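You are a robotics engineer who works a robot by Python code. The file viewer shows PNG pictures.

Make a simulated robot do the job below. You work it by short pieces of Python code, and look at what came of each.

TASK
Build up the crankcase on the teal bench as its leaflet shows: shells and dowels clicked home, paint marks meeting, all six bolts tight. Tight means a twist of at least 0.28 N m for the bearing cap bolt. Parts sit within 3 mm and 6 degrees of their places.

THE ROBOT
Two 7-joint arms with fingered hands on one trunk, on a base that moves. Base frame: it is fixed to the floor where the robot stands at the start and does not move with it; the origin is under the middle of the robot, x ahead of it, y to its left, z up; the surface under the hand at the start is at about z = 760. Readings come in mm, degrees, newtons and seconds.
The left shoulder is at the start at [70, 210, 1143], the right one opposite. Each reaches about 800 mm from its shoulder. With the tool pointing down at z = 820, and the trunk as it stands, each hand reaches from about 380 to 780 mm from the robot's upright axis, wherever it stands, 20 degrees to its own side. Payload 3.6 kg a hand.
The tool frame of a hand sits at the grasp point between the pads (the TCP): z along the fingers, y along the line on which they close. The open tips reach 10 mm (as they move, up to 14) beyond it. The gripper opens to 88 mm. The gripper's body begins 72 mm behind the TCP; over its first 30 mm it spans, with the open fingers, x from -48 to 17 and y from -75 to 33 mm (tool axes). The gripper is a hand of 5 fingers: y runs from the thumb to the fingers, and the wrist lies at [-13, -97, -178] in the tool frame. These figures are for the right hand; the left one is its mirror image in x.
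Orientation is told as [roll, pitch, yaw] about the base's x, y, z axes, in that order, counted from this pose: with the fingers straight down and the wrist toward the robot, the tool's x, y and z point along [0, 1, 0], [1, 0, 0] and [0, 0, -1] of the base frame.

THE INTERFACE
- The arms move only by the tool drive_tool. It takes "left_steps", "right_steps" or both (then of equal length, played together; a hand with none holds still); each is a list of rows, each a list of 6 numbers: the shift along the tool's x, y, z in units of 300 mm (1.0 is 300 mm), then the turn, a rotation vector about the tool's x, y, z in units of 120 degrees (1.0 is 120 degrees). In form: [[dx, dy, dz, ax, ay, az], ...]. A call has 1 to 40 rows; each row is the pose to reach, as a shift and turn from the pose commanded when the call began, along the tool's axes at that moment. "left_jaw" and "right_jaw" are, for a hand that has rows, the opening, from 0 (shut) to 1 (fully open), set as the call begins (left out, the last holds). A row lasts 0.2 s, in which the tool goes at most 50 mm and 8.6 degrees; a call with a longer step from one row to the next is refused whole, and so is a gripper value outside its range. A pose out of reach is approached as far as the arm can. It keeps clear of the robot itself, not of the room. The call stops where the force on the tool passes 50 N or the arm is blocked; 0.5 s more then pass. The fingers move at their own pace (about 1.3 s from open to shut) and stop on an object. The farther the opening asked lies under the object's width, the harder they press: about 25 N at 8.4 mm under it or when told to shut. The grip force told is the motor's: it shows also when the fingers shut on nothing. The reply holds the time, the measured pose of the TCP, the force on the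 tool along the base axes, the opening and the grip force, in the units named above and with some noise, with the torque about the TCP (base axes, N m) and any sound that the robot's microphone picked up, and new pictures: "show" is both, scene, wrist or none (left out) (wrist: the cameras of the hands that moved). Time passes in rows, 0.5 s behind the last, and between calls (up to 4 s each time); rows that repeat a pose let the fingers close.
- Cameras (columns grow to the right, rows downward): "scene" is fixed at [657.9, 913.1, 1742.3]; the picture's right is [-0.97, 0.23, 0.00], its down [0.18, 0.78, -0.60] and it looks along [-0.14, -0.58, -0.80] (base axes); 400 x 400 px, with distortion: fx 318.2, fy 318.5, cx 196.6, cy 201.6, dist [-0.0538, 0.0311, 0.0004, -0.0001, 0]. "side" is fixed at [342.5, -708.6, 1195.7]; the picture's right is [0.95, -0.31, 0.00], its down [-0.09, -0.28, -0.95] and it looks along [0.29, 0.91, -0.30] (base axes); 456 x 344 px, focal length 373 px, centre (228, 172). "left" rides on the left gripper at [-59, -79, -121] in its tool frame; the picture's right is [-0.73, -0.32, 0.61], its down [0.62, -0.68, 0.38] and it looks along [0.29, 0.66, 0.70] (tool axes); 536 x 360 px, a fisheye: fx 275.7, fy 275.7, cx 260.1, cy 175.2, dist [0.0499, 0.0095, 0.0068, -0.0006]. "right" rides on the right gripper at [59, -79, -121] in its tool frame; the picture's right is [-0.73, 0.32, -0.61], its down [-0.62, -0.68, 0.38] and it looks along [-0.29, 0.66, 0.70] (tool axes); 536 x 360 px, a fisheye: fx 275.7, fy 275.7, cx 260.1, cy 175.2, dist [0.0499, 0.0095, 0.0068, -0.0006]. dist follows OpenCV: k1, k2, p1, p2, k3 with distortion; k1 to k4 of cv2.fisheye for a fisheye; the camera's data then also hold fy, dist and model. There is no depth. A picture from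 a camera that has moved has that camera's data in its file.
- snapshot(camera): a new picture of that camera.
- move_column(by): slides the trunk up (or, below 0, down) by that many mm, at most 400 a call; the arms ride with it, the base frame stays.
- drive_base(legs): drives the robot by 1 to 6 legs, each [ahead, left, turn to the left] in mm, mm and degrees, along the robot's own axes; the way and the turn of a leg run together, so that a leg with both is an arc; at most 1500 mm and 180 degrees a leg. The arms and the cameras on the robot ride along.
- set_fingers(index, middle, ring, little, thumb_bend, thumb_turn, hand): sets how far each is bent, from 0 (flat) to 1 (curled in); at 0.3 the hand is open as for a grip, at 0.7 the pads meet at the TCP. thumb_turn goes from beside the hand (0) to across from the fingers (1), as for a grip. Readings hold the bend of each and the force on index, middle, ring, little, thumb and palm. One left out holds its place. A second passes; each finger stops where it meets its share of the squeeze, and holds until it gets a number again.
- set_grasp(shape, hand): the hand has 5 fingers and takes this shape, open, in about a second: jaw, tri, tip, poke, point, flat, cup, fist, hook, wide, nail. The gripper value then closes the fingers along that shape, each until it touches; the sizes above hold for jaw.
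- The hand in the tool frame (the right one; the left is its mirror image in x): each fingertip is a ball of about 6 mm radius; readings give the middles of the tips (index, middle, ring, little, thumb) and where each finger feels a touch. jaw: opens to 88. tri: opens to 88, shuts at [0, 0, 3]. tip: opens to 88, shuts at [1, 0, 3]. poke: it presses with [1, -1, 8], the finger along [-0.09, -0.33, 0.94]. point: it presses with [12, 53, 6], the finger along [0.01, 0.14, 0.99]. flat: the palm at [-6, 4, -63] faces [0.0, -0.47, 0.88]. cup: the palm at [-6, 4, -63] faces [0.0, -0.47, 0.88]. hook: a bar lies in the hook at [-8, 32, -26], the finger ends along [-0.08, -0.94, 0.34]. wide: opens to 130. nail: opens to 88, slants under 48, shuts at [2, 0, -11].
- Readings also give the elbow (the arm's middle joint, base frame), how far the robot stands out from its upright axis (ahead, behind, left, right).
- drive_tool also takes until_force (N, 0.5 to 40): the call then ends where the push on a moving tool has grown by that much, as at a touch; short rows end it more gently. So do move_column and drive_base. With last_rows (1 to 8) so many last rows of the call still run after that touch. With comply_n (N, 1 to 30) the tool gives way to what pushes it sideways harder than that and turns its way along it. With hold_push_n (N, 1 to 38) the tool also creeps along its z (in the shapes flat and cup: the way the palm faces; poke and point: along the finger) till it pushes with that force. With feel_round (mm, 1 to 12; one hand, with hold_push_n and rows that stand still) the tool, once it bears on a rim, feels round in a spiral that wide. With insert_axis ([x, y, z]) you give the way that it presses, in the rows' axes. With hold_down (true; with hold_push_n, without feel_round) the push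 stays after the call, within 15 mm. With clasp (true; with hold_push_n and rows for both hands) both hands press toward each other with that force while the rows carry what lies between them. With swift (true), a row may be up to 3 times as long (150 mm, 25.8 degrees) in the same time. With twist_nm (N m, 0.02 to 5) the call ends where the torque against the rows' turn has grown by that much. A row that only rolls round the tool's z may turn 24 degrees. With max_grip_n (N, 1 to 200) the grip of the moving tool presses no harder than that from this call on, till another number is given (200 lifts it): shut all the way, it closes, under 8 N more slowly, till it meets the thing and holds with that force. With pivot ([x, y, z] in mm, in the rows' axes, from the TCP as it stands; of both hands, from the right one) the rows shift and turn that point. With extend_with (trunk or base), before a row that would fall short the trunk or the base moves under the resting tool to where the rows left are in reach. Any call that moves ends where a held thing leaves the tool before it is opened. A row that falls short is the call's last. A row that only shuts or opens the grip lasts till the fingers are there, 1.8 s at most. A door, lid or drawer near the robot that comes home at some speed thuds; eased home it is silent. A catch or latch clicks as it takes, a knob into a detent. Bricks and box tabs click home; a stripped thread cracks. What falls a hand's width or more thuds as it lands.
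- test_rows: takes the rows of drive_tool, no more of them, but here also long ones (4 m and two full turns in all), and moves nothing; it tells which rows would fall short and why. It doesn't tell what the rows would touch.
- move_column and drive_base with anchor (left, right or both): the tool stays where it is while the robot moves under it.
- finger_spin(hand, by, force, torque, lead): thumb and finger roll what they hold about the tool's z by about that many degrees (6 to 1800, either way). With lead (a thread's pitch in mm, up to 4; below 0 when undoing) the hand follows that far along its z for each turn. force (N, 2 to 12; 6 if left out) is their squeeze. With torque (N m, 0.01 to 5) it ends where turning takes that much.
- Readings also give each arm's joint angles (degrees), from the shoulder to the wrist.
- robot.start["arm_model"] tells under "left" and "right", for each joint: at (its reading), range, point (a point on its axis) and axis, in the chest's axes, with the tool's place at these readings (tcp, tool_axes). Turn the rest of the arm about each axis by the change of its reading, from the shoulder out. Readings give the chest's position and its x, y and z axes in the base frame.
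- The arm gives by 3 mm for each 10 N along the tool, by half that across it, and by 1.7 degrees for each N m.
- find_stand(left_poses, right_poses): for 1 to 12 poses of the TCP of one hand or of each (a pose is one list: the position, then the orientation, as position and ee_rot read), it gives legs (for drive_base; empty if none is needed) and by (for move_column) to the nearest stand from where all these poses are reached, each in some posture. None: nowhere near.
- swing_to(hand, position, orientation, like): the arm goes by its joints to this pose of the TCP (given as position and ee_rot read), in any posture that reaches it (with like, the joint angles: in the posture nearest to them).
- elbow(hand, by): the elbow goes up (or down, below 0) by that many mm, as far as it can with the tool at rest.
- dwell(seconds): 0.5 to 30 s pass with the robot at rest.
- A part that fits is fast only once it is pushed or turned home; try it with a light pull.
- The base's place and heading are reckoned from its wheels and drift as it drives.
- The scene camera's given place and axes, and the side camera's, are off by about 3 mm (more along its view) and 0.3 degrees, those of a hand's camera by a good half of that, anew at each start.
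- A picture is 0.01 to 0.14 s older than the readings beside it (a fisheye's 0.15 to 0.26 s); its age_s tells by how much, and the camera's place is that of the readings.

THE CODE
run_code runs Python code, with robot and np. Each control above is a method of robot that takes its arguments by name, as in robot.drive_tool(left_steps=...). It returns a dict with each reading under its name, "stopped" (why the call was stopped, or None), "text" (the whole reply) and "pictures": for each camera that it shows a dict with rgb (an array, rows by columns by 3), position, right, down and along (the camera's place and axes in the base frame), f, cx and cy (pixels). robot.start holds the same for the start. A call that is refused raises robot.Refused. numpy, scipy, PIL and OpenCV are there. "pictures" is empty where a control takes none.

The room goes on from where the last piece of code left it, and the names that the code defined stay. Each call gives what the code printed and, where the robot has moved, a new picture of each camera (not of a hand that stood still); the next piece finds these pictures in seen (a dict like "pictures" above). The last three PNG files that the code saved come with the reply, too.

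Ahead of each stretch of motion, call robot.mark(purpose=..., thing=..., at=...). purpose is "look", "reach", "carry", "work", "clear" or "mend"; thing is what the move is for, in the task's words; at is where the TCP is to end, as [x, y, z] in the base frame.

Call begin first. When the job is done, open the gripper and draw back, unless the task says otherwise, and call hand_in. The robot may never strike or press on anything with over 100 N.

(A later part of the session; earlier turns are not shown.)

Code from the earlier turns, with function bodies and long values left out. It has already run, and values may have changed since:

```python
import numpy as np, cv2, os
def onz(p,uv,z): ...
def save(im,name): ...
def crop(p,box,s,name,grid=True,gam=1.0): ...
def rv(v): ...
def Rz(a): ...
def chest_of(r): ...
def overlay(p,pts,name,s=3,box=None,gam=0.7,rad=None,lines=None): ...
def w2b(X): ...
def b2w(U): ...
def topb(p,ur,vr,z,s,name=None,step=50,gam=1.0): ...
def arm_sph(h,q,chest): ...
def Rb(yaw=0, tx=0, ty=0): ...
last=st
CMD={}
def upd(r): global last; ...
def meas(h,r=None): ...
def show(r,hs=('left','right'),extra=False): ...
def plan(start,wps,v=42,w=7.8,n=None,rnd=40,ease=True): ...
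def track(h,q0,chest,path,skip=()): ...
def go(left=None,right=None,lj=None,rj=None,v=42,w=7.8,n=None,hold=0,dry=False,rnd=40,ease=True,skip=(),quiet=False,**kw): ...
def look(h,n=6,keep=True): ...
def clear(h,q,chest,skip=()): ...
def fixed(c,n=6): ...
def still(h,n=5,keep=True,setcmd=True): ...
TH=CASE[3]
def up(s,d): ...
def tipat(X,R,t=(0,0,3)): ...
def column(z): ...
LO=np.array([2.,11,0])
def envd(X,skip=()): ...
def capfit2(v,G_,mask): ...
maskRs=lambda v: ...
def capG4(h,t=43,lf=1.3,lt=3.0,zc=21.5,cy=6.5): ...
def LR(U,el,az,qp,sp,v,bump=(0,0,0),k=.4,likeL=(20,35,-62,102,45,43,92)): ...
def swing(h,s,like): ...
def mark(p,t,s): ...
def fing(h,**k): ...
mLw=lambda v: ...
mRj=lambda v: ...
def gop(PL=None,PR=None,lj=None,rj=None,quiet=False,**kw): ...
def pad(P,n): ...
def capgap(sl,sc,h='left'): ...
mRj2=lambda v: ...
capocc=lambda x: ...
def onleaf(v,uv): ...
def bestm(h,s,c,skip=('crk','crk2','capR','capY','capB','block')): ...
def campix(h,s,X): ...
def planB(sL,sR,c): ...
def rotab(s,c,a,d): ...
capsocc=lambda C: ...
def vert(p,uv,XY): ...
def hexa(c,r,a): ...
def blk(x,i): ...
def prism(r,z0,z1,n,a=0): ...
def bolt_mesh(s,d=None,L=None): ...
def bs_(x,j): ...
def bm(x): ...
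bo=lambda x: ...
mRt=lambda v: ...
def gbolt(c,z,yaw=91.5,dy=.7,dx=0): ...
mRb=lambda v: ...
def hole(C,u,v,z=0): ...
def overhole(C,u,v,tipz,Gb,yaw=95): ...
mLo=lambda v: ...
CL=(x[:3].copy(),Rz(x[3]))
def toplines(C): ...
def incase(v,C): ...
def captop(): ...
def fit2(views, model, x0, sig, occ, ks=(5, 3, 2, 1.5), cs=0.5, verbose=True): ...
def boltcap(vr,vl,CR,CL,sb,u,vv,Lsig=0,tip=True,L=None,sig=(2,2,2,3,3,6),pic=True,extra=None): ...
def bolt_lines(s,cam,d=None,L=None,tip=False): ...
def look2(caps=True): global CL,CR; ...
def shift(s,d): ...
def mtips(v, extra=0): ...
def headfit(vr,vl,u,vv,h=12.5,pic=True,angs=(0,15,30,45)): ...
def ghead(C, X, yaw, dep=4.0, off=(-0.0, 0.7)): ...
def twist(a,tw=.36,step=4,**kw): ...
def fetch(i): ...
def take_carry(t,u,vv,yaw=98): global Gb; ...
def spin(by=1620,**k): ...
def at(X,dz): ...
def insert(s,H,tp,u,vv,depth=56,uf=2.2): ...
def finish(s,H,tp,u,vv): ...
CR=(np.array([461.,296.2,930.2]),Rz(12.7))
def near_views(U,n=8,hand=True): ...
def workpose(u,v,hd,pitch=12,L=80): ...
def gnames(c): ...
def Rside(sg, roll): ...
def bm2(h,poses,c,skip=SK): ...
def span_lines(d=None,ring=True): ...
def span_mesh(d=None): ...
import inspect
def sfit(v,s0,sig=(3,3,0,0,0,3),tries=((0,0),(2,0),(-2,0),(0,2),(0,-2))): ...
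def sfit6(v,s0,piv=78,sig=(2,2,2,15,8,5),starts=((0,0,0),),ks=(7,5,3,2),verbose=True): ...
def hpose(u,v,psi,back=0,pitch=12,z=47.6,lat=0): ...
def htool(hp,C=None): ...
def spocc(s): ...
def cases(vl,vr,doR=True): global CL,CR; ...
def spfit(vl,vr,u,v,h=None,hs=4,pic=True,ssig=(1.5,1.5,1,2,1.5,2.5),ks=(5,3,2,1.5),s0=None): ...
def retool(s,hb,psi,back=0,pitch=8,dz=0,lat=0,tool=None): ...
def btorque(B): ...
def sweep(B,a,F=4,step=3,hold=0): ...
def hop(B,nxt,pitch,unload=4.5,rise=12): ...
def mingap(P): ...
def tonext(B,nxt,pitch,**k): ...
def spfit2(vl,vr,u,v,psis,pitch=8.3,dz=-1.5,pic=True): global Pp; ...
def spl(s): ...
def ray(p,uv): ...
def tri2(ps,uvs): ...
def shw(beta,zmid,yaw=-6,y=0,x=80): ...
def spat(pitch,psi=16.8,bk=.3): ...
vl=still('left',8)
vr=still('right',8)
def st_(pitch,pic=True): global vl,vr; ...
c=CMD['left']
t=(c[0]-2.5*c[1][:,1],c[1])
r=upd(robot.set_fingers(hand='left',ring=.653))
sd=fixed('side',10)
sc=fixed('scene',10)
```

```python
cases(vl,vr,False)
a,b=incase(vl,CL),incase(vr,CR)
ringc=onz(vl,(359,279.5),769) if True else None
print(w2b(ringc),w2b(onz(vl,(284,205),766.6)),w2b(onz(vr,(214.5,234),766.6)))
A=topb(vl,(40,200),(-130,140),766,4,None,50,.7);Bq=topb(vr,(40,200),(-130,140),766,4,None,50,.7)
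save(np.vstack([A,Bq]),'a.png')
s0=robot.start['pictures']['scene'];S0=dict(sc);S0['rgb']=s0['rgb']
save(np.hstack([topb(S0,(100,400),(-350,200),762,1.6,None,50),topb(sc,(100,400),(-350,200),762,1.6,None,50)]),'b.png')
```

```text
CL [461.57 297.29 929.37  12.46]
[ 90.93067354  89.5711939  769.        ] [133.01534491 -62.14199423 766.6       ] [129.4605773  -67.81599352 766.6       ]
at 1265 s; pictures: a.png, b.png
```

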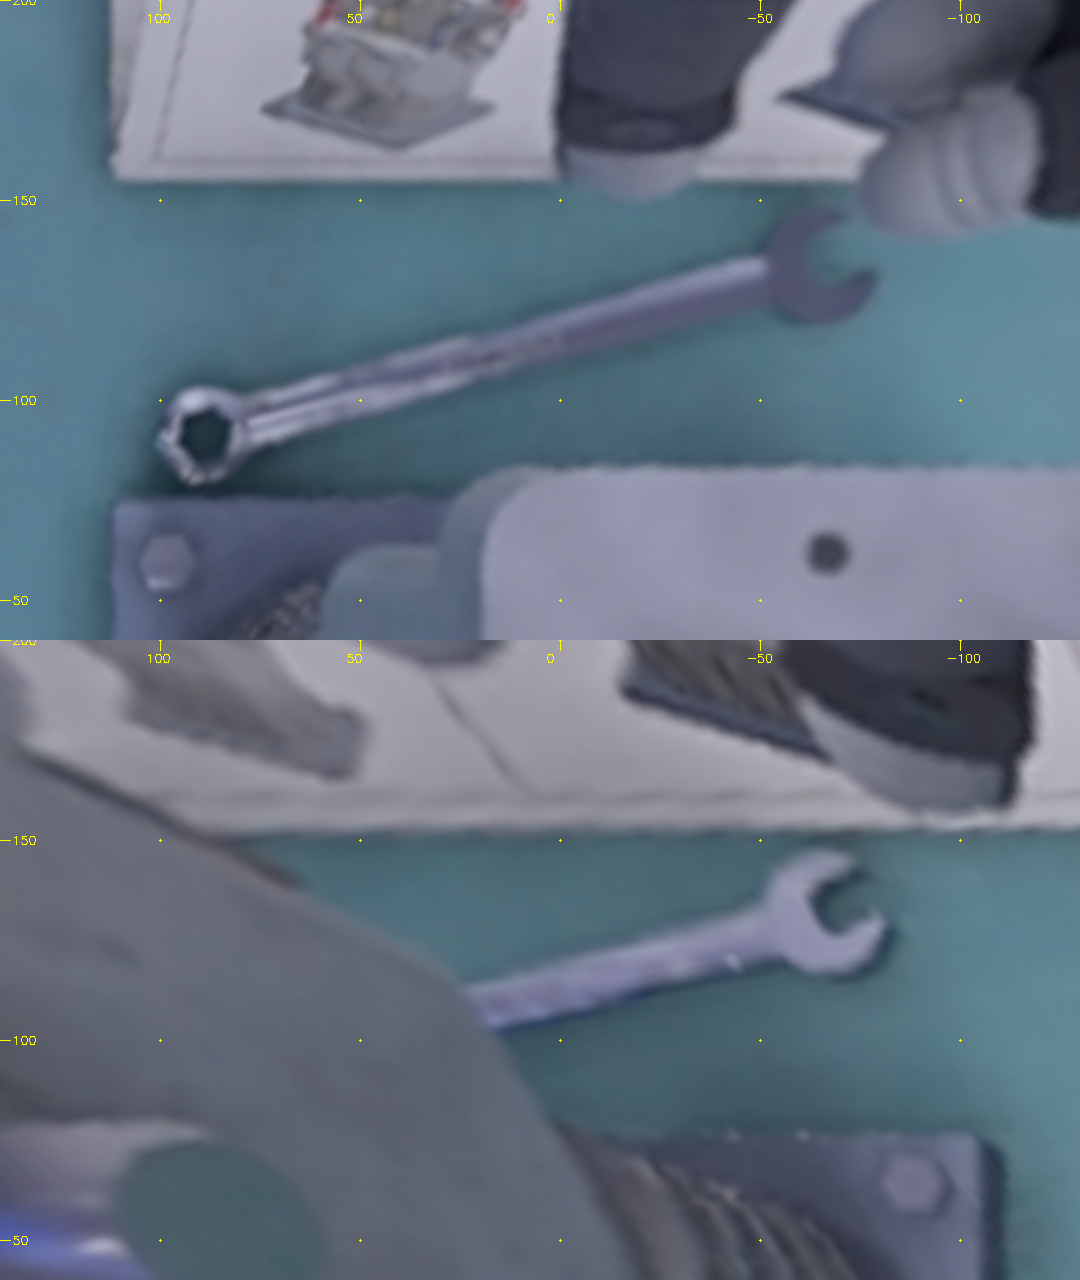

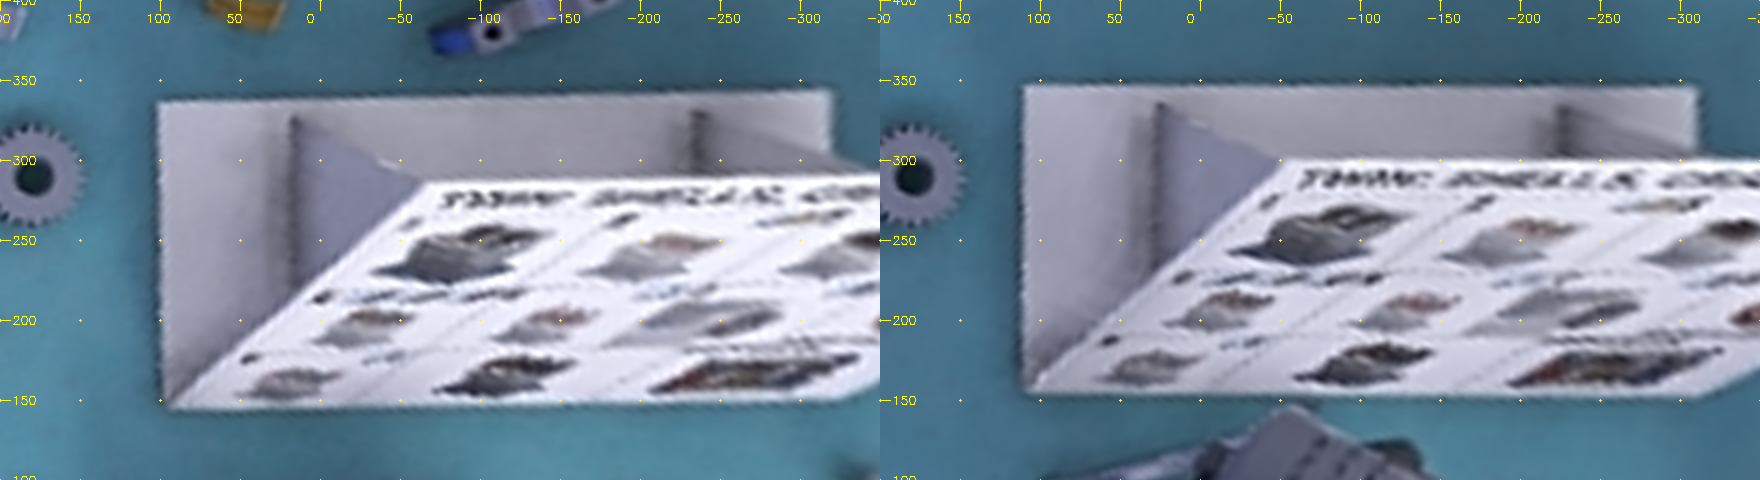

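```python
ch=chest_of(last);q=np.array(last['left_joint angles'])
PK=np.array([-1,-1,8.])
out=[]
for yaw in (-100,-85,-70,-55):
  for tx in (-35,-25,-15):
    for ty in (-10,0,10,20):
        R=Rb(yaw,tx,ty);t=tipat(b2w([91,89,766]),R,PK)
        P=plan(CMD['left'],[(b2w([135,190,960]),Rb(-90)),up(t,40),t],42,7.8,None,20,False)
        tr=track('left',q,ch,P,());c,k=clear('left',tr['q'],ch,('bench',))
        f=R@[.09,-.33,.94]
        out.append((round(c),k,yaw,tx,ty,tr['jm'],tr['err'],round(np.degrees(np.arccos(-f[2]))),tr['q'].tolist()))
for o in sorted(out,reverse=True)[:22]: print(o)
```

```text
(11, 'case2', -55, -15, -10, 14, np.float64(0.2), 6, [23.0, 3.0, -55.0, 36.0, 105.0, -36.0, -96.0])
(8, 'case2', -55, -25, -10, 12, np.float64(0.4), 7, [26.0, -5.0, -42.0, 14.0, 119.0, -49.0, -125.0])
(5, 'case2', -55, -15, 0, 14, np.float64(0.2), 7, [19.0, 8.0, -59.0, 49.0, 99.0, -23.0, -92.0])
(5, 'case2', -100, -35, -10, 2, np.float64(98.2), 16, [40.0, -4.0, -66.0, 12.0, 117.0, -79.0, -127.0])
(4, 'case2', -55, -25, 0, 14, np.float64(0.3), 8, [14.0, 3.0, -42.0, 39.0, 114.0, -35.0, -122.0])
(3, 'post2', -55, -35, 0, 7, np.float64(5.7), 16, [23.0, -6.0, -30.0, 9.0, 127.0, -55.0, -149.0])
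(3, 'case2', -70, -25, 0, 5, np.float64(5.2), 8, [30.0, -7.0, -44.0, 7.0, 118.0, -54.0, -137.0])
(1, 'case2', -55, -35, 10, 14, np.float64(0.2), 21, [11.0, -3.0, -26.0, 30.0, 125.0, -44.0, -152.0])
(-2, 'case2', -55, -25, 10, 14, np.float64(0.1), 15, [8.0, 3.0, -38.0, 47.0, 113.0, -27.0, -131.0])
(-2, 'case2', -55, -35, -10, 13, np.float64(24.4), 16, [23.0, -3.0, -38.0, 15.0, 125.0, -58.0, -134.0])
(-2, 'case2', -70, -15, 0, 14, np.float64(0.2), 7, [24.0, 3.0, -57.0, 36.0, 103.0, -39.0, -107.0])
(-3, 'case2', -70, -15, -10, 0, np.float64(11.2), 6, [35.0, -11.0, -53.0, 2.0, 110.0, -54.0, -119.0])
(-3, 'case2', -100, -35, 10, 7, np.float64(60.5), 21, [33.0, -3.0, -55.0, 12.0, 118.0, -74.0, -144.0])
(-3, 'case2', -100, -35, 0, 2, np.float64(76.1), 16, [39.0, -7.0, -60.0, 5.0, 117.0, -79.0, -137.0])
(-5, 'case2', -70, -35, -10, 14, np.float64(48.4), 16, [28.0, -2.0, -48.0, 18.0, 121.0, -66.0, -127.0])
(-6, 'case2', -70, -25, -10, 8, np.float64(29.9), 7, [31.0, -6.0, -50.0, 10.0, 116.0, -60.0, -124.0])
(-6, 'case2', -85, -15, 10, 14, np.float64(0.3), 15, [26.0, 2.0, -58.0, 33.0, 105.0, -43.0, -124.0])
(-8, 'case2', -55, -15, 10, 14, np.float64(0.1), 15, [29.0, 13.0, -92.0, 55.0, 71.0, 5.0, -42.0])
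(-8, 'case2', -85, -25, 20, 14, np.float64(0.3), 24, [22.0, -1.0, -44.0, 24.0, 117.0, -50.0, -152.0])
(-8, 'case2', -85, -35, 0, 12, np.float64(52.7), 16, [30.0, -1.0, -52.0, 18.0, 118.0, -69.0, -134.0])
(-8, 'case2', -85, -35, -10, 5, np.float64(71.7), 16, [37.0, -6.0, -57.0, 7.0, 118.0, -76.0, -129.0])
(-9, 'case2', -70, -25, 10, 14, np.float64(0.2), 15, [17.0, 2.0, -45.0, 35.0, 115.0, -41.0, -134.0])
at 1265 s; pictures: none, as the robot has not moved
```

```python
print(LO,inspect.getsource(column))
out=[]
for dz in (-60,-120):
 ch2=(ch[0]+[0,0,dz],ch[1])
 for yaw in (-70,-55,-40,-25):
  for tx in (-35,-25,-15):
    for ty in (-30,-20,-10):
        R=Rb(yaw,tx,ty);t=tipat(b2w([91,89,766]),R,PK)
        P=plan(CMD['left'],[(b2w([135,190,960]),Rb(-70)),up(t,40),t],60,12,None,20,False)
        tr=track('left',q,ch2,P,());c,k=clear('left',tr['q'],ch2,('bench',))
        f=R@[.09,-.33,.94]
        out.append((round(c),k,dz,yaw,tx,ty,tr['jm'],float(tr['err']),round(np.degrees(np.arccos(-f[2]))),tr['q'].tolist()))
for o in sorted(out,reverse=True)[:25]: print(o)
```

```text
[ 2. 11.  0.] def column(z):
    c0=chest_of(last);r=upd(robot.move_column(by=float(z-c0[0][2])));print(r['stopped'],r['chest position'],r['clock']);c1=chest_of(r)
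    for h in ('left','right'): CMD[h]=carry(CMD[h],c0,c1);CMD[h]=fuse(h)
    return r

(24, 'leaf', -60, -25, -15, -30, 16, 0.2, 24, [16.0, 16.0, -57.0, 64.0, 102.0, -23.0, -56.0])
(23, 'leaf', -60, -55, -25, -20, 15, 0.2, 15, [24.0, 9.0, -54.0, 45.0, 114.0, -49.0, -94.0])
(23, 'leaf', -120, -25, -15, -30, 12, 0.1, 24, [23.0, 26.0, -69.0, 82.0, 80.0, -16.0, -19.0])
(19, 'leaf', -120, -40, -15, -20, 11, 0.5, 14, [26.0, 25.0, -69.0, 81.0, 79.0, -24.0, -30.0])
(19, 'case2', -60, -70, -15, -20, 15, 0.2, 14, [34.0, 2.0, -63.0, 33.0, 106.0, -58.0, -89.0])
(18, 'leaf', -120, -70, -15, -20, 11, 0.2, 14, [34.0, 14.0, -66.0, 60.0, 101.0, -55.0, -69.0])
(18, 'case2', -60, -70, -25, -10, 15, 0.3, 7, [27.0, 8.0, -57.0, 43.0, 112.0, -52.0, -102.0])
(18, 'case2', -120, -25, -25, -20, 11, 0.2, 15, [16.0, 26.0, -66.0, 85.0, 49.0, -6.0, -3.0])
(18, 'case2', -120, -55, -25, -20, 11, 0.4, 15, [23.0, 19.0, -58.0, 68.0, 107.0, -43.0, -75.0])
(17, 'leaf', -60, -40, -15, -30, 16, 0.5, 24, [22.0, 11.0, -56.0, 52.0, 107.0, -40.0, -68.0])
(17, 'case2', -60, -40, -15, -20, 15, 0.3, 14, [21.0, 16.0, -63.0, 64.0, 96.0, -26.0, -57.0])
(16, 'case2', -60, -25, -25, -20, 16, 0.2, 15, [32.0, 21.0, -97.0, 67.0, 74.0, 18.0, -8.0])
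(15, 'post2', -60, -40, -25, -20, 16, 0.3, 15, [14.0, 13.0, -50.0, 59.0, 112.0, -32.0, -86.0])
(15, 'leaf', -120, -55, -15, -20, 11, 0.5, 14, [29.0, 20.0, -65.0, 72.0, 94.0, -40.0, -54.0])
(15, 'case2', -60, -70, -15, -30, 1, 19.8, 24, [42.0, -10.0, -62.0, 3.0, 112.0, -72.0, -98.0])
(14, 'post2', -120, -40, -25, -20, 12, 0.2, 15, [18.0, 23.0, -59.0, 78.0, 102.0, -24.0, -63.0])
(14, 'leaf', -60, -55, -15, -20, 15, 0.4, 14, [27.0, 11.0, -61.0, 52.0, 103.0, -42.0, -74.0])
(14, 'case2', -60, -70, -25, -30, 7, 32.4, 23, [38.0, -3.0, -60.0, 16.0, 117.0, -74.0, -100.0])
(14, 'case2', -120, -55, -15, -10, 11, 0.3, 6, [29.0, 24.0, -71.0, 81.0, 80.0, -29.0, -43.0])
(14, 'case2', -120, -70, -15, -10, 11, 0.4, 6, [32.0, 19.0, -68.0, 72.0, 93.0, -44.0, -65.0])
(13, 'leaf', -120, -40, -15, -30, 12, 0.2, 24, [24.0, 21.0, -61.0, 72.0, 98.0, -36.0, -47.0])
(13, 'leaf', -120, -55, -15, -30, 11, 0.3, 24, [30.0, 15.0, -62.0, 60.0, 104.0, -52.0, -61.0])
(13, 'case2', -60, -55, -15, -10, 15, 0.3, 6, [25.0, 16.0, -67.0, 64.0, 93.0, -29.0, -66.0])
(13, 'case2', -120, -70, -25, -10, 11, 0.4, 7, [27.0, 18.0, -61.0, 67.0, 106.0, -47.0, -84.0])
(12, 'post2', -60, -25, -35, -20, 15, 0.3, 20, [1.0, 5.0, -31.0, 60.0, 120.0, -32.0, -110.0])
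at 1265 s; pictures: none, as the robot has not moved
```

```python
def casel():
    L=[]
    for v in (-84,84):
        L.append(np.array([b2w([76*np.cos(a),v,930-76*np.sin(a)]) for a in np.linspace(0,np.pi,24)]))
        L.append(np.array([b2w([u,v,z]) for u,z in ((-58,771),(-58,900),(58,900),(58,771))]))
        L.append(np.array([b2w([u,v,z]) for u,z in ((-78,771),(-78,915),(78,915),(78,771))]))
    return L
save(np.vstack([overlay(vr,None,None,3,(60,20,400,280),lines=casel()),overlay(sd,None,None,6,(100,120,270,240),lines=casel())]),'a.png')
out=[]
for yaw in (-55,-40,-25,-10):
  for tx in (-25,-15,-5):
    for ty in (-25,-18,-10):
        R=Rb(yaw,tx,ty);t=tipat(b2w([91,89,766]),R,PK)
        P=plan(CMD['left'],[(b2w([135,190,960]),Rb(-70)),up(t,40),t],60,12,None,20,False)
        tr=track('left',q,ch,P,());X,r=arm_sph('left',tr['q'],ch);D=envd(X,());c={k:(v-r) for k,v in D.items() if k in('case2','case','leaf','crk2','post2')};k=min(c,key=lambda k:c[k].min());i=c[k].argmin()
        f=R@[.09,-.33,.94]
        out.append((round(c[k].min()),k,w2b(X[i]).round().tolist(),float(r[i]),yaw,tx,ty,tr['jm'],float(tr['err']),round(np.degrees(np.arccos(-f[2]))),tr['q'].tolist()))
for o in sorted(out,reverse=True)[:14]: print(o)
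```

```text
(20, 'crk2', [-20.0, 148.0, 888.0], 23.0, -25, -15, -25, 20, 0.1, 19, [14.0, 4.0, -44.0, 42.0, 110.0, -26.0, -84.0])
(20, 'case2', [109.0, 102.0, 835.0], 15.0, -55, -15, -18, 10, 9.0, 13, [31.0, -6.0, -51.0, 12.0, 112.0, -48.0, -106.0])
(19, 'case2', [87.0, 118.0, 828.0], 15.0, -25, -25, -18, 20, 0.3, 13, [7.0, -0.0, -30.0, 42.0, 117.0, -29.0, -112.0])
(18, 'case2', [103.0, 107.0, 830.0], 15.0, -40, -15, -18, 20, 0.2, 13, [19.0, 4.0, -51.0, 39.0, 107.0, -31.0, -88.0])
(16, 'leaf', [138.0, 114.0, 798.0], 10.0, -40, -15, -25, 17, 0.3, 19, [26.0, -3.0, -46.0, 19.0, 114.0, -43.0, -97.0])
(16, 'case2', [102.0, 94.0, 814.0], 10.0, -55, -25, -10, 12, 0.3, 7, [26.0, -4.0, -42.0, 14.0, 119.0, -49.0, -125.0])
(15, 'leaf', [140.0, 92.0, 798.0], 10.0, -55, -5, -18, 19, 0.4, 19, [31.0, -4.0, -60.0, 22.0, 100.0, -42.0, -83.0])
(15, 'case2', [95.0, 111.0, 833.0], 15.0, -40, -25, -18, 20, 0.1, 13, [19.0, -1.0, -39.0, 26.0, 120.0, -43.0, -115.0])
(13, 'case2', [103.0, 99.0, 837.0], 15.0, -40, -15, -10, 20, 0.2, 6, [18.0, 8.0, -59.0, 49.0, 103.0, -19.0, -81.0])
(12, 'case2', [103.0, 98.0, 836.0], 15.0, -55, -15, -10, 19, 0.2, 6, [23.0, 3.0, -55.0, 36.0, 106.0, -36.0, -96.0])
(11, 'post2', [-14.0, 241.0, 871.0], 50.0, -25, -25, -25, 20, 0.4, 19, [13.0, -1.0, -31.0, 31.0, 122.0, -38.0, -112.0])
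(11, 'leaf', [142.0, 109.0, 794.0], 10.0, -40, -5, -25, 20, 0.3, 24, [27.0, -0.0, -57.0, 29.0, 102.0, -37.0, -72.0])
(11, 'case2', [98.0, 110.0, 850.0], 20.0, -55, -5, -25, 3, 21.3, 24, [35.0, -11.0, -56.0, 5.0, 106.0, -51.0, -91.0])
(11, 'case2', [93.0, 107.0, 838.0], 15.0, -40, -25, -25, 7, 17.6, 19, [26.0, -6.0, -38.0, 9.0, 123.0, -53.0, -117.0])
at 1265 s; pictures: a.png
```

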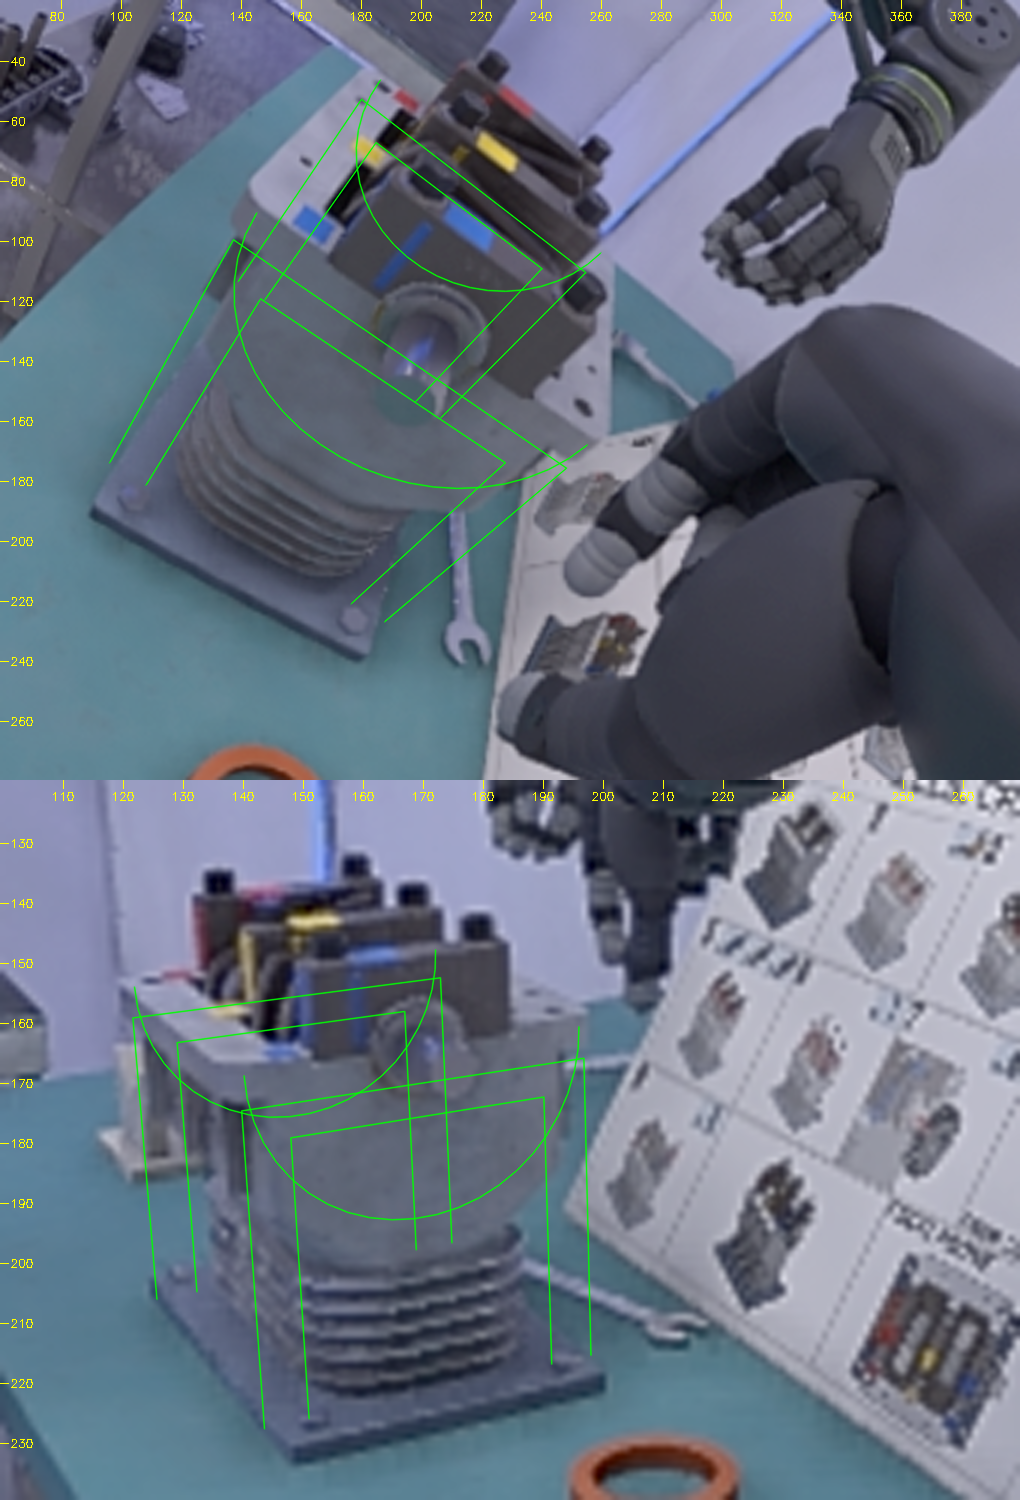

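```python
LO[:]=[7,10,0]
Rp=Rb(-40,-15,-18);tp=tipat(b2w([91,89.5,792]),Rp,PK)
W=[(b2w([135,185,965]),Rb(-70,0,-5)),(tp[0]+Rz(TH)@[8,55,45],Rp),tp]
mark('mend','spanner',tp)
go(left=W,dry=True,rnd=45)
r=upd(robot.set_grasp(shape='poke',hand='left'));print(r['left_fingertips'])
go(left=W,rnd=45,v=38)
vl=still('left',8);print(last['left_fingertips'])
Tp=np.array(last['left_fingertips'])@vl['fused'][1].T+vl['fused'][0];print(w2b(Tp).round(1))
overlay(vl,np.vstack([Tp[:1],b2w([91,89.5,770])]),'a.png',3,(100,60,470,360),gam=.6);
```

```text
left 10 {'worst': (19, 'case2', 9), 'jm': 14, 'err': np.float64(0.2), 'q': array([ 19.,  10., -57.,  53., 101., -27., -72.])}
every row is in reach
left fingertips at the last pose, as now bent (base frame): [[547.0, 390.0, 804.0], [555.0, 402.0, 800.0], [555.0, 418.0, 796.0], [571.0, 427.0, 805.0], [526.0, 407.0, 795.0]]
[[-2.1, 4.4, 3.7], [7.6, -2.3, -38.0], [20.4, -5.5, -41.4], [32.4, -6.6, -46.8], [-7.7, -0.3, -33.1]]
t 1270.3 stopped: None
left pos [533.3 405.6 799.6] bench [ 94.   92.9 799.6] rot [-18.0, -15.3, -27.6] F [0.6, -0.2, 0.4] T [-0.02, 0.05, 0.01] w 0.0 gf 0.0 ff [0.0, 0.0, 0.0, 0.0, 0.1, 0.1] 
   q [18.4, 10.3, -56.4, 53.5, 99.7, -27.4, -71.9] clear 18.0 case2
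   left joints allow a turn about the tool's z of : [30.0, -10.0]
[[-1.9, -0.5, 2.9], [8.3, -3.6, -39.6], [21.0, -6.1, -46.3], [30.7, -6.6, -51.8], [-5.2, -3.2, -34.2]]
[[ 91.9  90.5 798. ]
 [ 96.8 116.1 833.2]
 [103.6 128.9 834.9]
 [109.8 138.  836.9]
 [ 88.  104.6 832.3]]
at 1271 s; pictures: scene, left, side, a.png
```

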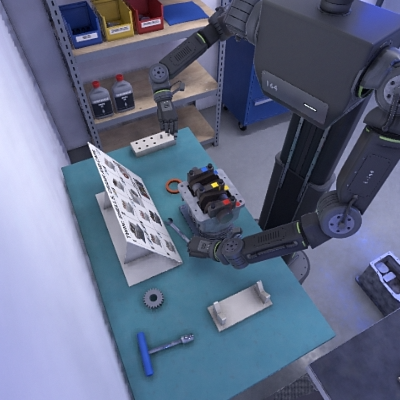

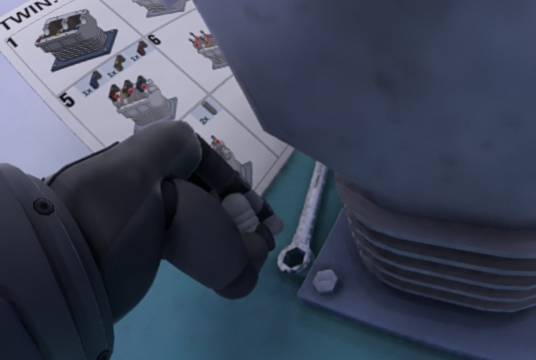

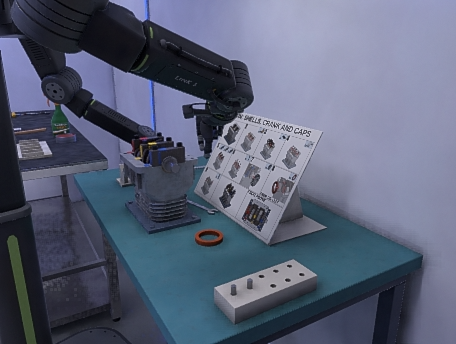

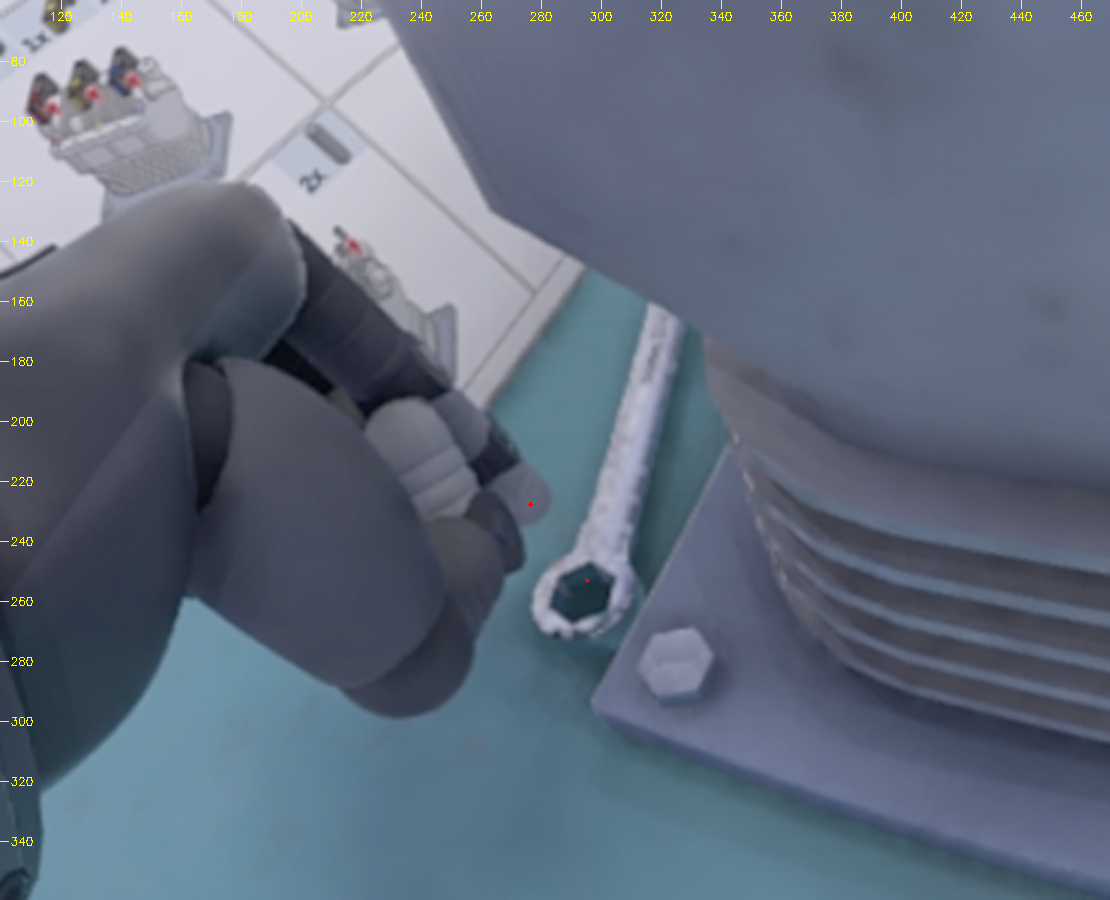

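```python
rc=onz(vl,(293.5,257),770.);print(w2b(rc))
TB=np.array([-1.9,0,3.])
t=tipat(np.r_[rc[:2],769.],Rp,TB);mark('mend','spanner',t)
gop(PL=[up(t,z) for z in (22,15,10,6,3,0)],until_force=2)
Tp=np.array(last['left_fingertips'])@meas('left')[1].T+meas('left')[0];print(w2b(Tp[0]).round(1))
v1=look('left',4,False);crop(v1,(200,150,360,300),6,'a.png',gam=.6);
```

```text
[ 90.46441013  92.62361437 770.        ]
t 1272.8 stopped: None
left pos [530.4 407.  771.9] bench [ 91.5  94.9 771.9] rot [-18.3, -14.9, -27.4] F [0.5, 0.2, 0.0] T [0.03, -0.02, 0.0] w 0.0 gf 0.1 ff [0.2, 0.0, 0.0, 0.1, 0.0, 0.0] 
   q [18.7, 3.6, -49.3, 39.0, 105.4, -32.0, -87.4] clear 18.0 case2
   left joints allow a turn about the tool's z of : [10.0, -10.0]
[ 89.8  92.8 769.7]
at 1273 s; pictures: scene, left, side, a.png
```

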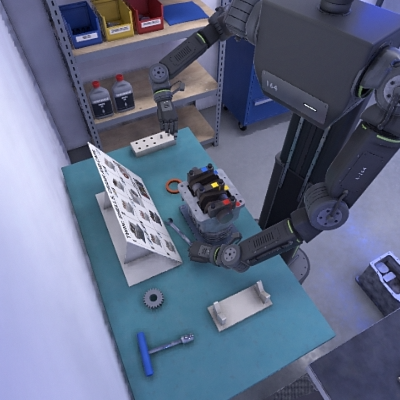

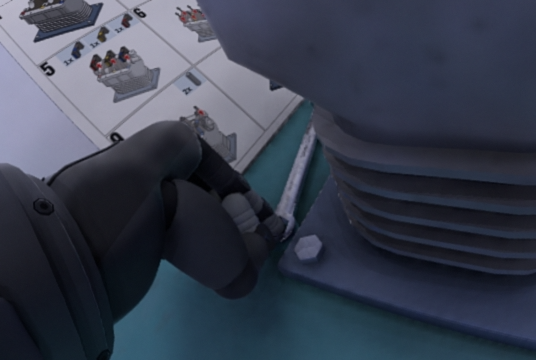

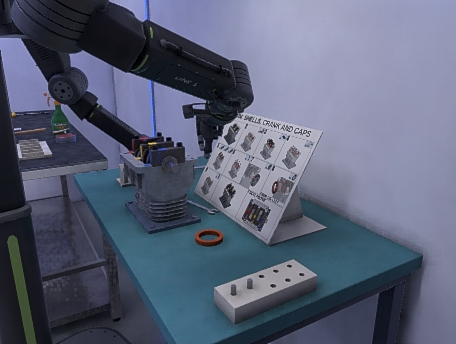

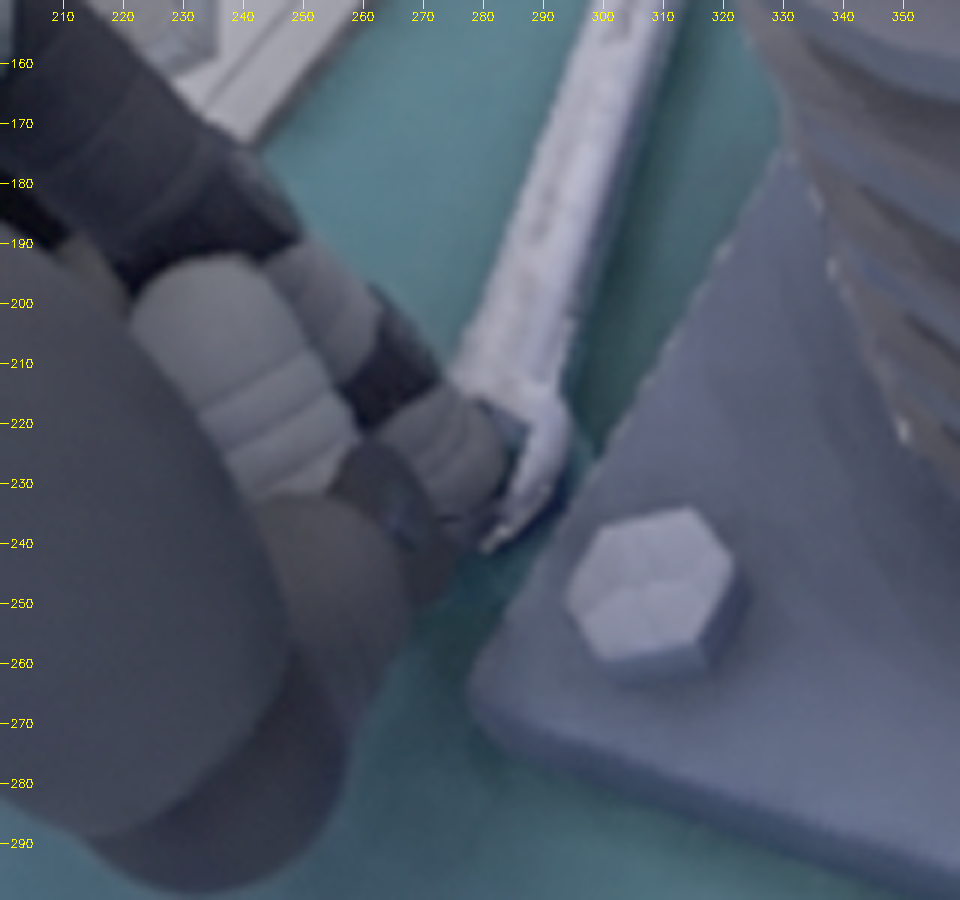

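```python
W=[tipat(b2w([91,98,768.3]),Rp,TB),tipat(b2w([92,135,768.3]),Rb(-35,-14,-12),TB),tipat(b2w([64,226,768.3]),Rb(-12,-6,0),TB)]
go(left=W,v=16,w=5,rnd=15,dry=True,skip=('cradle',))
P=plan(CMD['left'],W,16,5,None,15,True);qq=np.array(last['left_joint angles'])
for p_ in P:
    tr=track('left',qq,chest_of(last),[p_],());qq=tr['q'];X,r_=arm_sph('left',qq,chest_of(last));D=envd(X,());c={k:round((v-r_).min()) for k,v in D.items() if k in('case2','leaf','crk2','post2','post1')};print(w2b(p_[0]+p_[1]@TB).round(1),c)
```

```text
left 11 {'worst': (25, 'case2', 0), 'jm': 27, 'err': np.float64(0.2), 'q': array([ -5.,   8., -23.,  72.,  18., -22., -16.])}
every row is in reach
left fingertips at the last pose, as now bent (base frame): [[475.0, 528.0, 768.0], [467.0, 538.0, 810.0], [464.0, 551.0, 816.0], [462.0, 561.0, 822.0], [468.0, 525.0, 804.0]]
[ 91.   99.8 768.4] {'leaf': 26, 'crk2': 39, 'post1': 75, 'post2': 46, 'case2': 30}
[ 91.4 114.2 768.3] {'leaf': 37, 'crk2': 46, 'post1': 76, 'post2': 39, 'case2': 33}
[ 91.4 128.7 768.3] {'leaf': 49, 'crk2': 51, 'post1': 68, 'post2': 41, 'case2': 52}
[ 89.3 143.  768.3] {'leaf': 58, 'crk2': 51, 'post1': 69, 'post2': 42, 'case2': 56}
[ 85.3 156.8 768.3] {'leaf': 68, 'crk2': 54, 'post1': 65, 'post2': 42, 'case2': 67}
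[ 81.  170.7 768.3] {'leaf': 77, 'crk2': 50, 'post1': 66, 'post2': 43, 'case2': 68}
[ 76.8 184.5 768.3] {'leaf': 86, 'crk2': 51, 'post1': 58, 'post2': 45, 'case2': 71}
[ 72.5 198.3 768.3] {'leaf': 102, 'crk2': 57, 'post1': 49, 'post2': 36, 'case2': 76}
[ 68.3 212.1 768.3] {'leaf': 112, 'crk2': 57, 'post1': 44, 'post2': 31, 'case2': 74}
[ 65.3 221.7 768.3] {'leaf': 125, 'crk2': 62, 'post1': 33, 'post2': 25, 'case2': 80}
[ 64.  226.  768.3] {'leaf': 124, 'crk2': 57, 'post1': 39, 'post2': 29, 'case2': 75}
at 1273 s; pictures: scene, side
```

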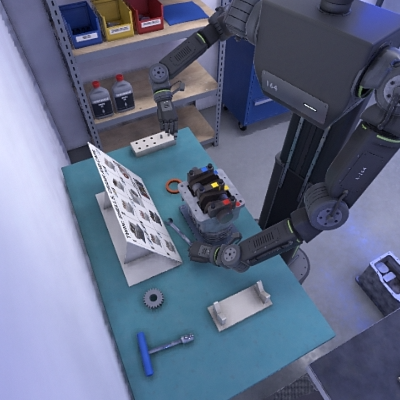

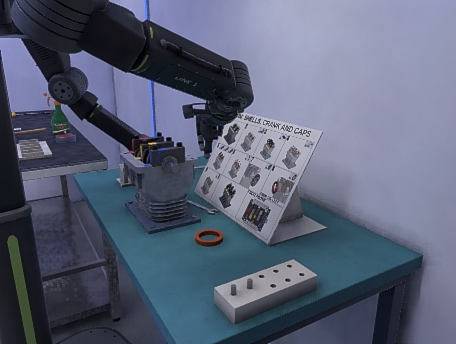

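```python
mark('mend','spanner',W[-1])
go(left=W,v=14,w=5,rnd=15)
t=(b2w([63,228,803.]),Rb(0))
go(left=[up(CMD['left'],14),t],v=14,rnd=5,quiet=True)
r=upd(robot.set_grasp(shape='jaw',hand='left'));show(r,['left'])
vl=still('left',8);crop(vl,(0,0,536,360),2.5,'a.png',gam=.7);topb(vl,(0,170),(30,330),768,3,'b.png',50,.7);
```

```text
t 1275.6 stopped: None
left pos [474.7 530.2 771.3] bench [ 63.5 227.2 771.3] rot [-0.3, -6.0, 0.5] F [0.2, 0.5, 0.7] T [0.01, 0.02, -0.04] w 0.0 gf 0.0 ff [0.4, 0.1, 0.0, 0.1, 0.0, 0.1] 
   q [-5.4, 7.8, -23.1, 72.4, 18.1, -22.0, -16.1] clear 26.0 post2
   left_touch : [[2.2, -1.9, 1.8], None, None, None, None]
   left joints allow a turn about the tool's z of : [30.0, -20.0]
t 1278.0 stopped: None
left pos [473.2 530.5 804.4] bench [ 62.1 227.8 804.4] rot [-0.1, 0.0, 12.3] F [0.8, 0.8, 0.4] T [-0.02, -0.02, -0.01] w 79.1 gf 0.0 ff [0.0, 0.1, 0.0, 0.0, 0.0, 0.0] 
   q [-9.3, 1.8, -17.6, 83.6, -3.2, -37.2, 3.3] clear 33.0 post1
at 1279 s; pictures: scene, left, side, a.png, b.png
```

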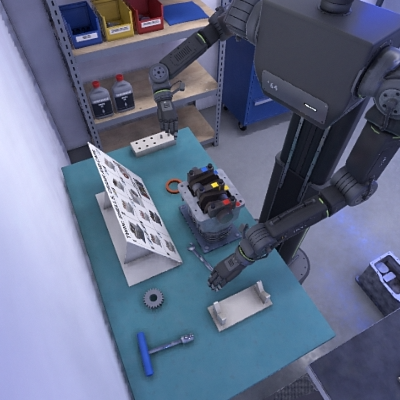

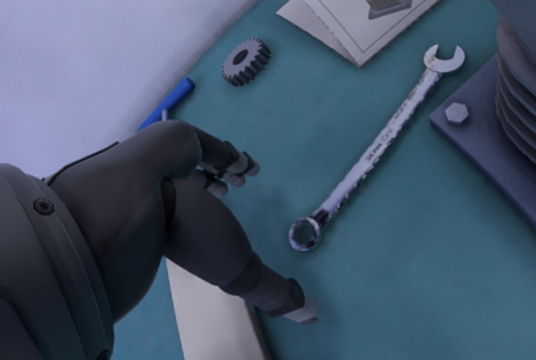

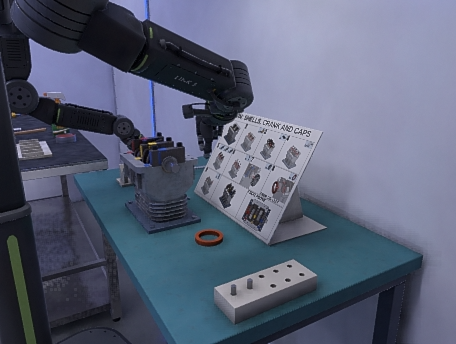

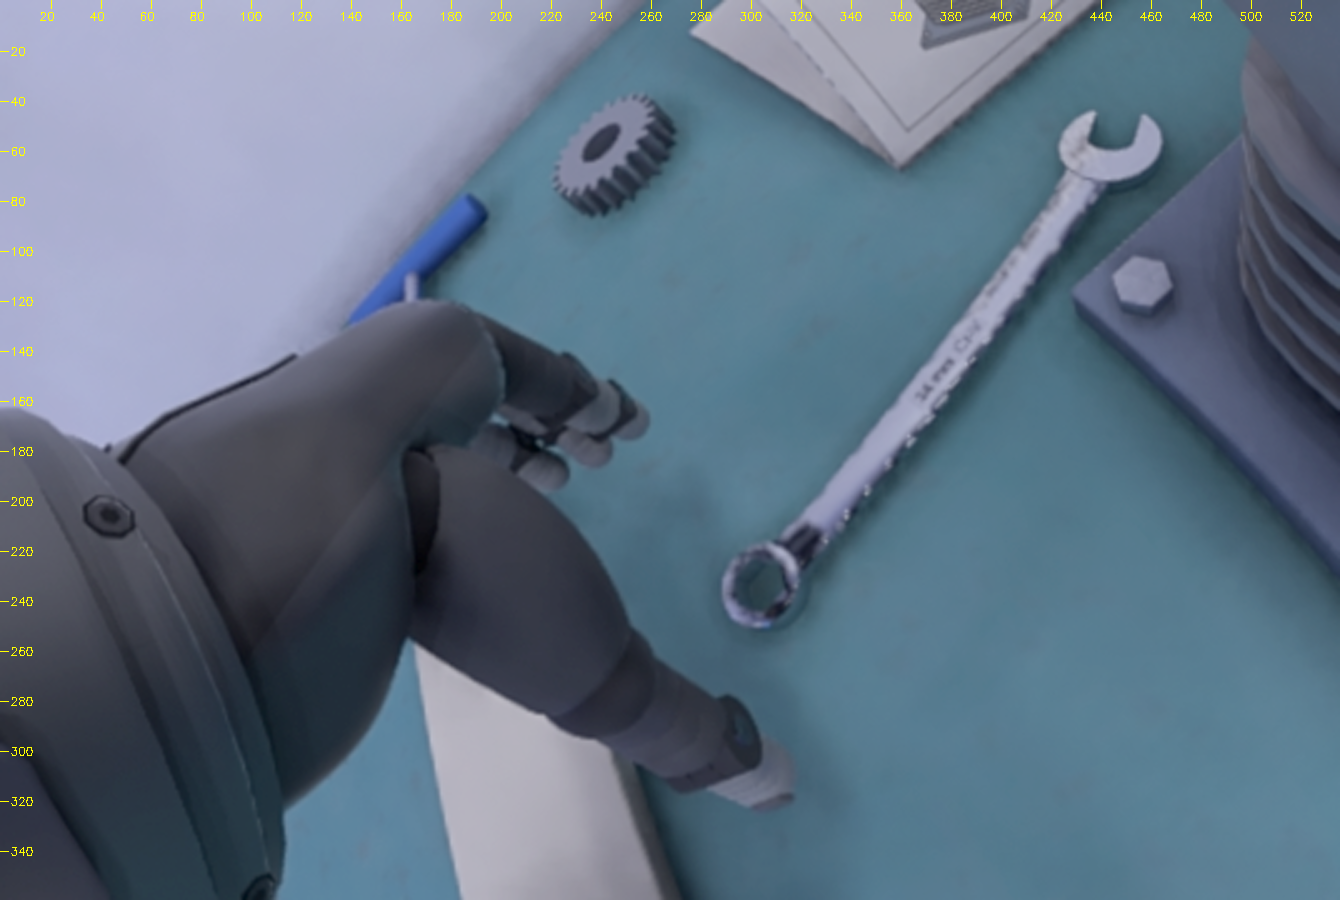

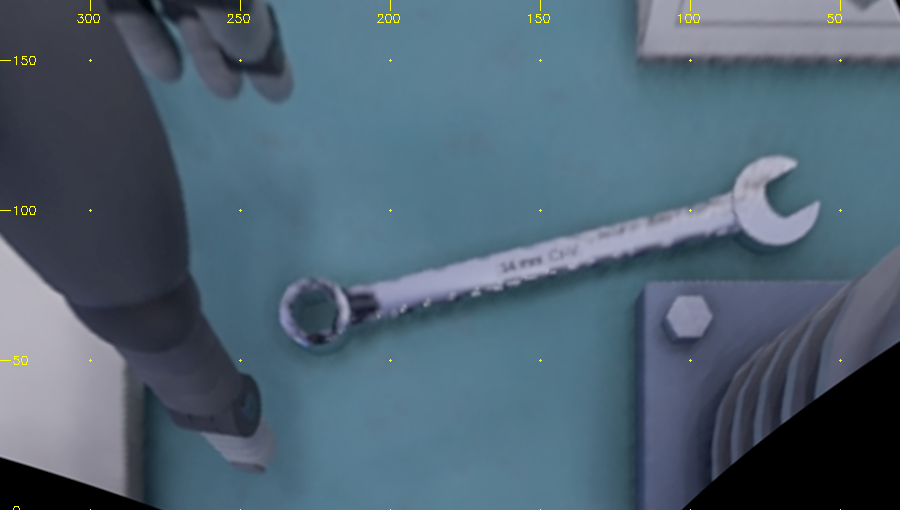

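```python
rc=onz(vl,(304,233.5),769.6);print(w2b(rc))
R=Rb(10);g=(np.r_[rc[:2],771.6]-1.5*R[:,0],R);mark('reach','spanner',g)
go(left=[up(g,12),g],lj=.42,v=6,rnd=4,max_grip_n=10)
vl=still('left',4);print(w2b(CMD['left'][0]),last['left_fingertips'],last.get('left_touch'))
gop(PL=[g,g],lj=0,max_grip_n=10)
r=upd(robot.dwell(seconds=.5));show(r,['left'],True)
v1=look('left',4,False);crop(v1,(180,40,480,320),4,'a.png',gam=.7);
```

```text
[ 64.91857839 224.36474704 769.6       ]
t 1280.5 stopped: None
left pos [477.7 525.6 771.2] bench [ 65.4 222.  771.2] rot [0.0, 0.2, 22.4] F [-0.5, -0.5, 0.3] T [0.03, 0.0, 0.0] w 36.9 gf 0.1 ff [0.0, 0.1, 0.0, 0.0, 0.0, 0.1] 
   q [-6.3, -0.1, -20.9, 73.4, -20.1, -33.0, 27.8] clear 12.0 crk2
   left joints allow a turn about the tool's z of : [50.0, -10.0]
[ 65.80423664 222.21726987 771.08254602] [[-4.0, 25.2, 3.9], [9.4, 23.6, 2.9], [23.8, 24.7, 0.1], [35.4, 27.0, -9.5], [0.2, -25.0, 2.2]] None
t 1282.2 stopped: None
left pos [476.1 526.9 771.4] bench [ 64.1 223.6 771.4] rot [0.0, 0.2, 22.4] F [-0.7, 0.8, 1.0] T [-0.01, 0.0, -0.01] w 16.8 gf 6.5 ff [0.4, 1.2, 0.0, 0.1, 1.1, 0.0] 
   q [-6.1, 1.0, -22.3, 73.7, -20.1, -33.4, 29.5] clear 13.0 crk2
   left_touch : [[-3.3, 6.8, 3.5], [8.7, 7.3, 3.4], None, None, [1.5, -15.1, 2.2]]
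   left joints allow a turn about the tool's z of : [50.0, -10.0]
t 1282.7 stopped: None
left pos [476.  526.6 771.2] bench [ 64.  223.4 771.2] rot [0.0, 0.2, 22.4] F [0.7, 0.1, 0.6] T [0.0, 0.0, 0.02] w 13.9 gf 6.4 ff [3.9, 2.4, 0.1, 0.0, 5.6, 0.1] 
   q [-6.1, 1.0, -22.3, 73.7, -20.1, -33.4, 29.5] clear 13.0 crk2
   tips [[-5.3, 10.8, 4.4], [10.7, 12.5, 3.3], [23.4, 6.3, -0.6], [35.5, 6.3, -9.8], [0.2, -17.6, 2.2]] bend [0.65, 0.64, 0.7, 0.7, 0.6, 1.0]
   left_mean force : [-0.23, -0.38, 0.0]
   left_touch : [[-3.3, 7.9, 3.7], [8.3, 9.0, 2.8], None, None, [1.1, -13.1, 3.0]]
   right_mean force : [-0.14, 0.14, 0.08]
at 1283 s; pictures: scene, left, side, a.png
```

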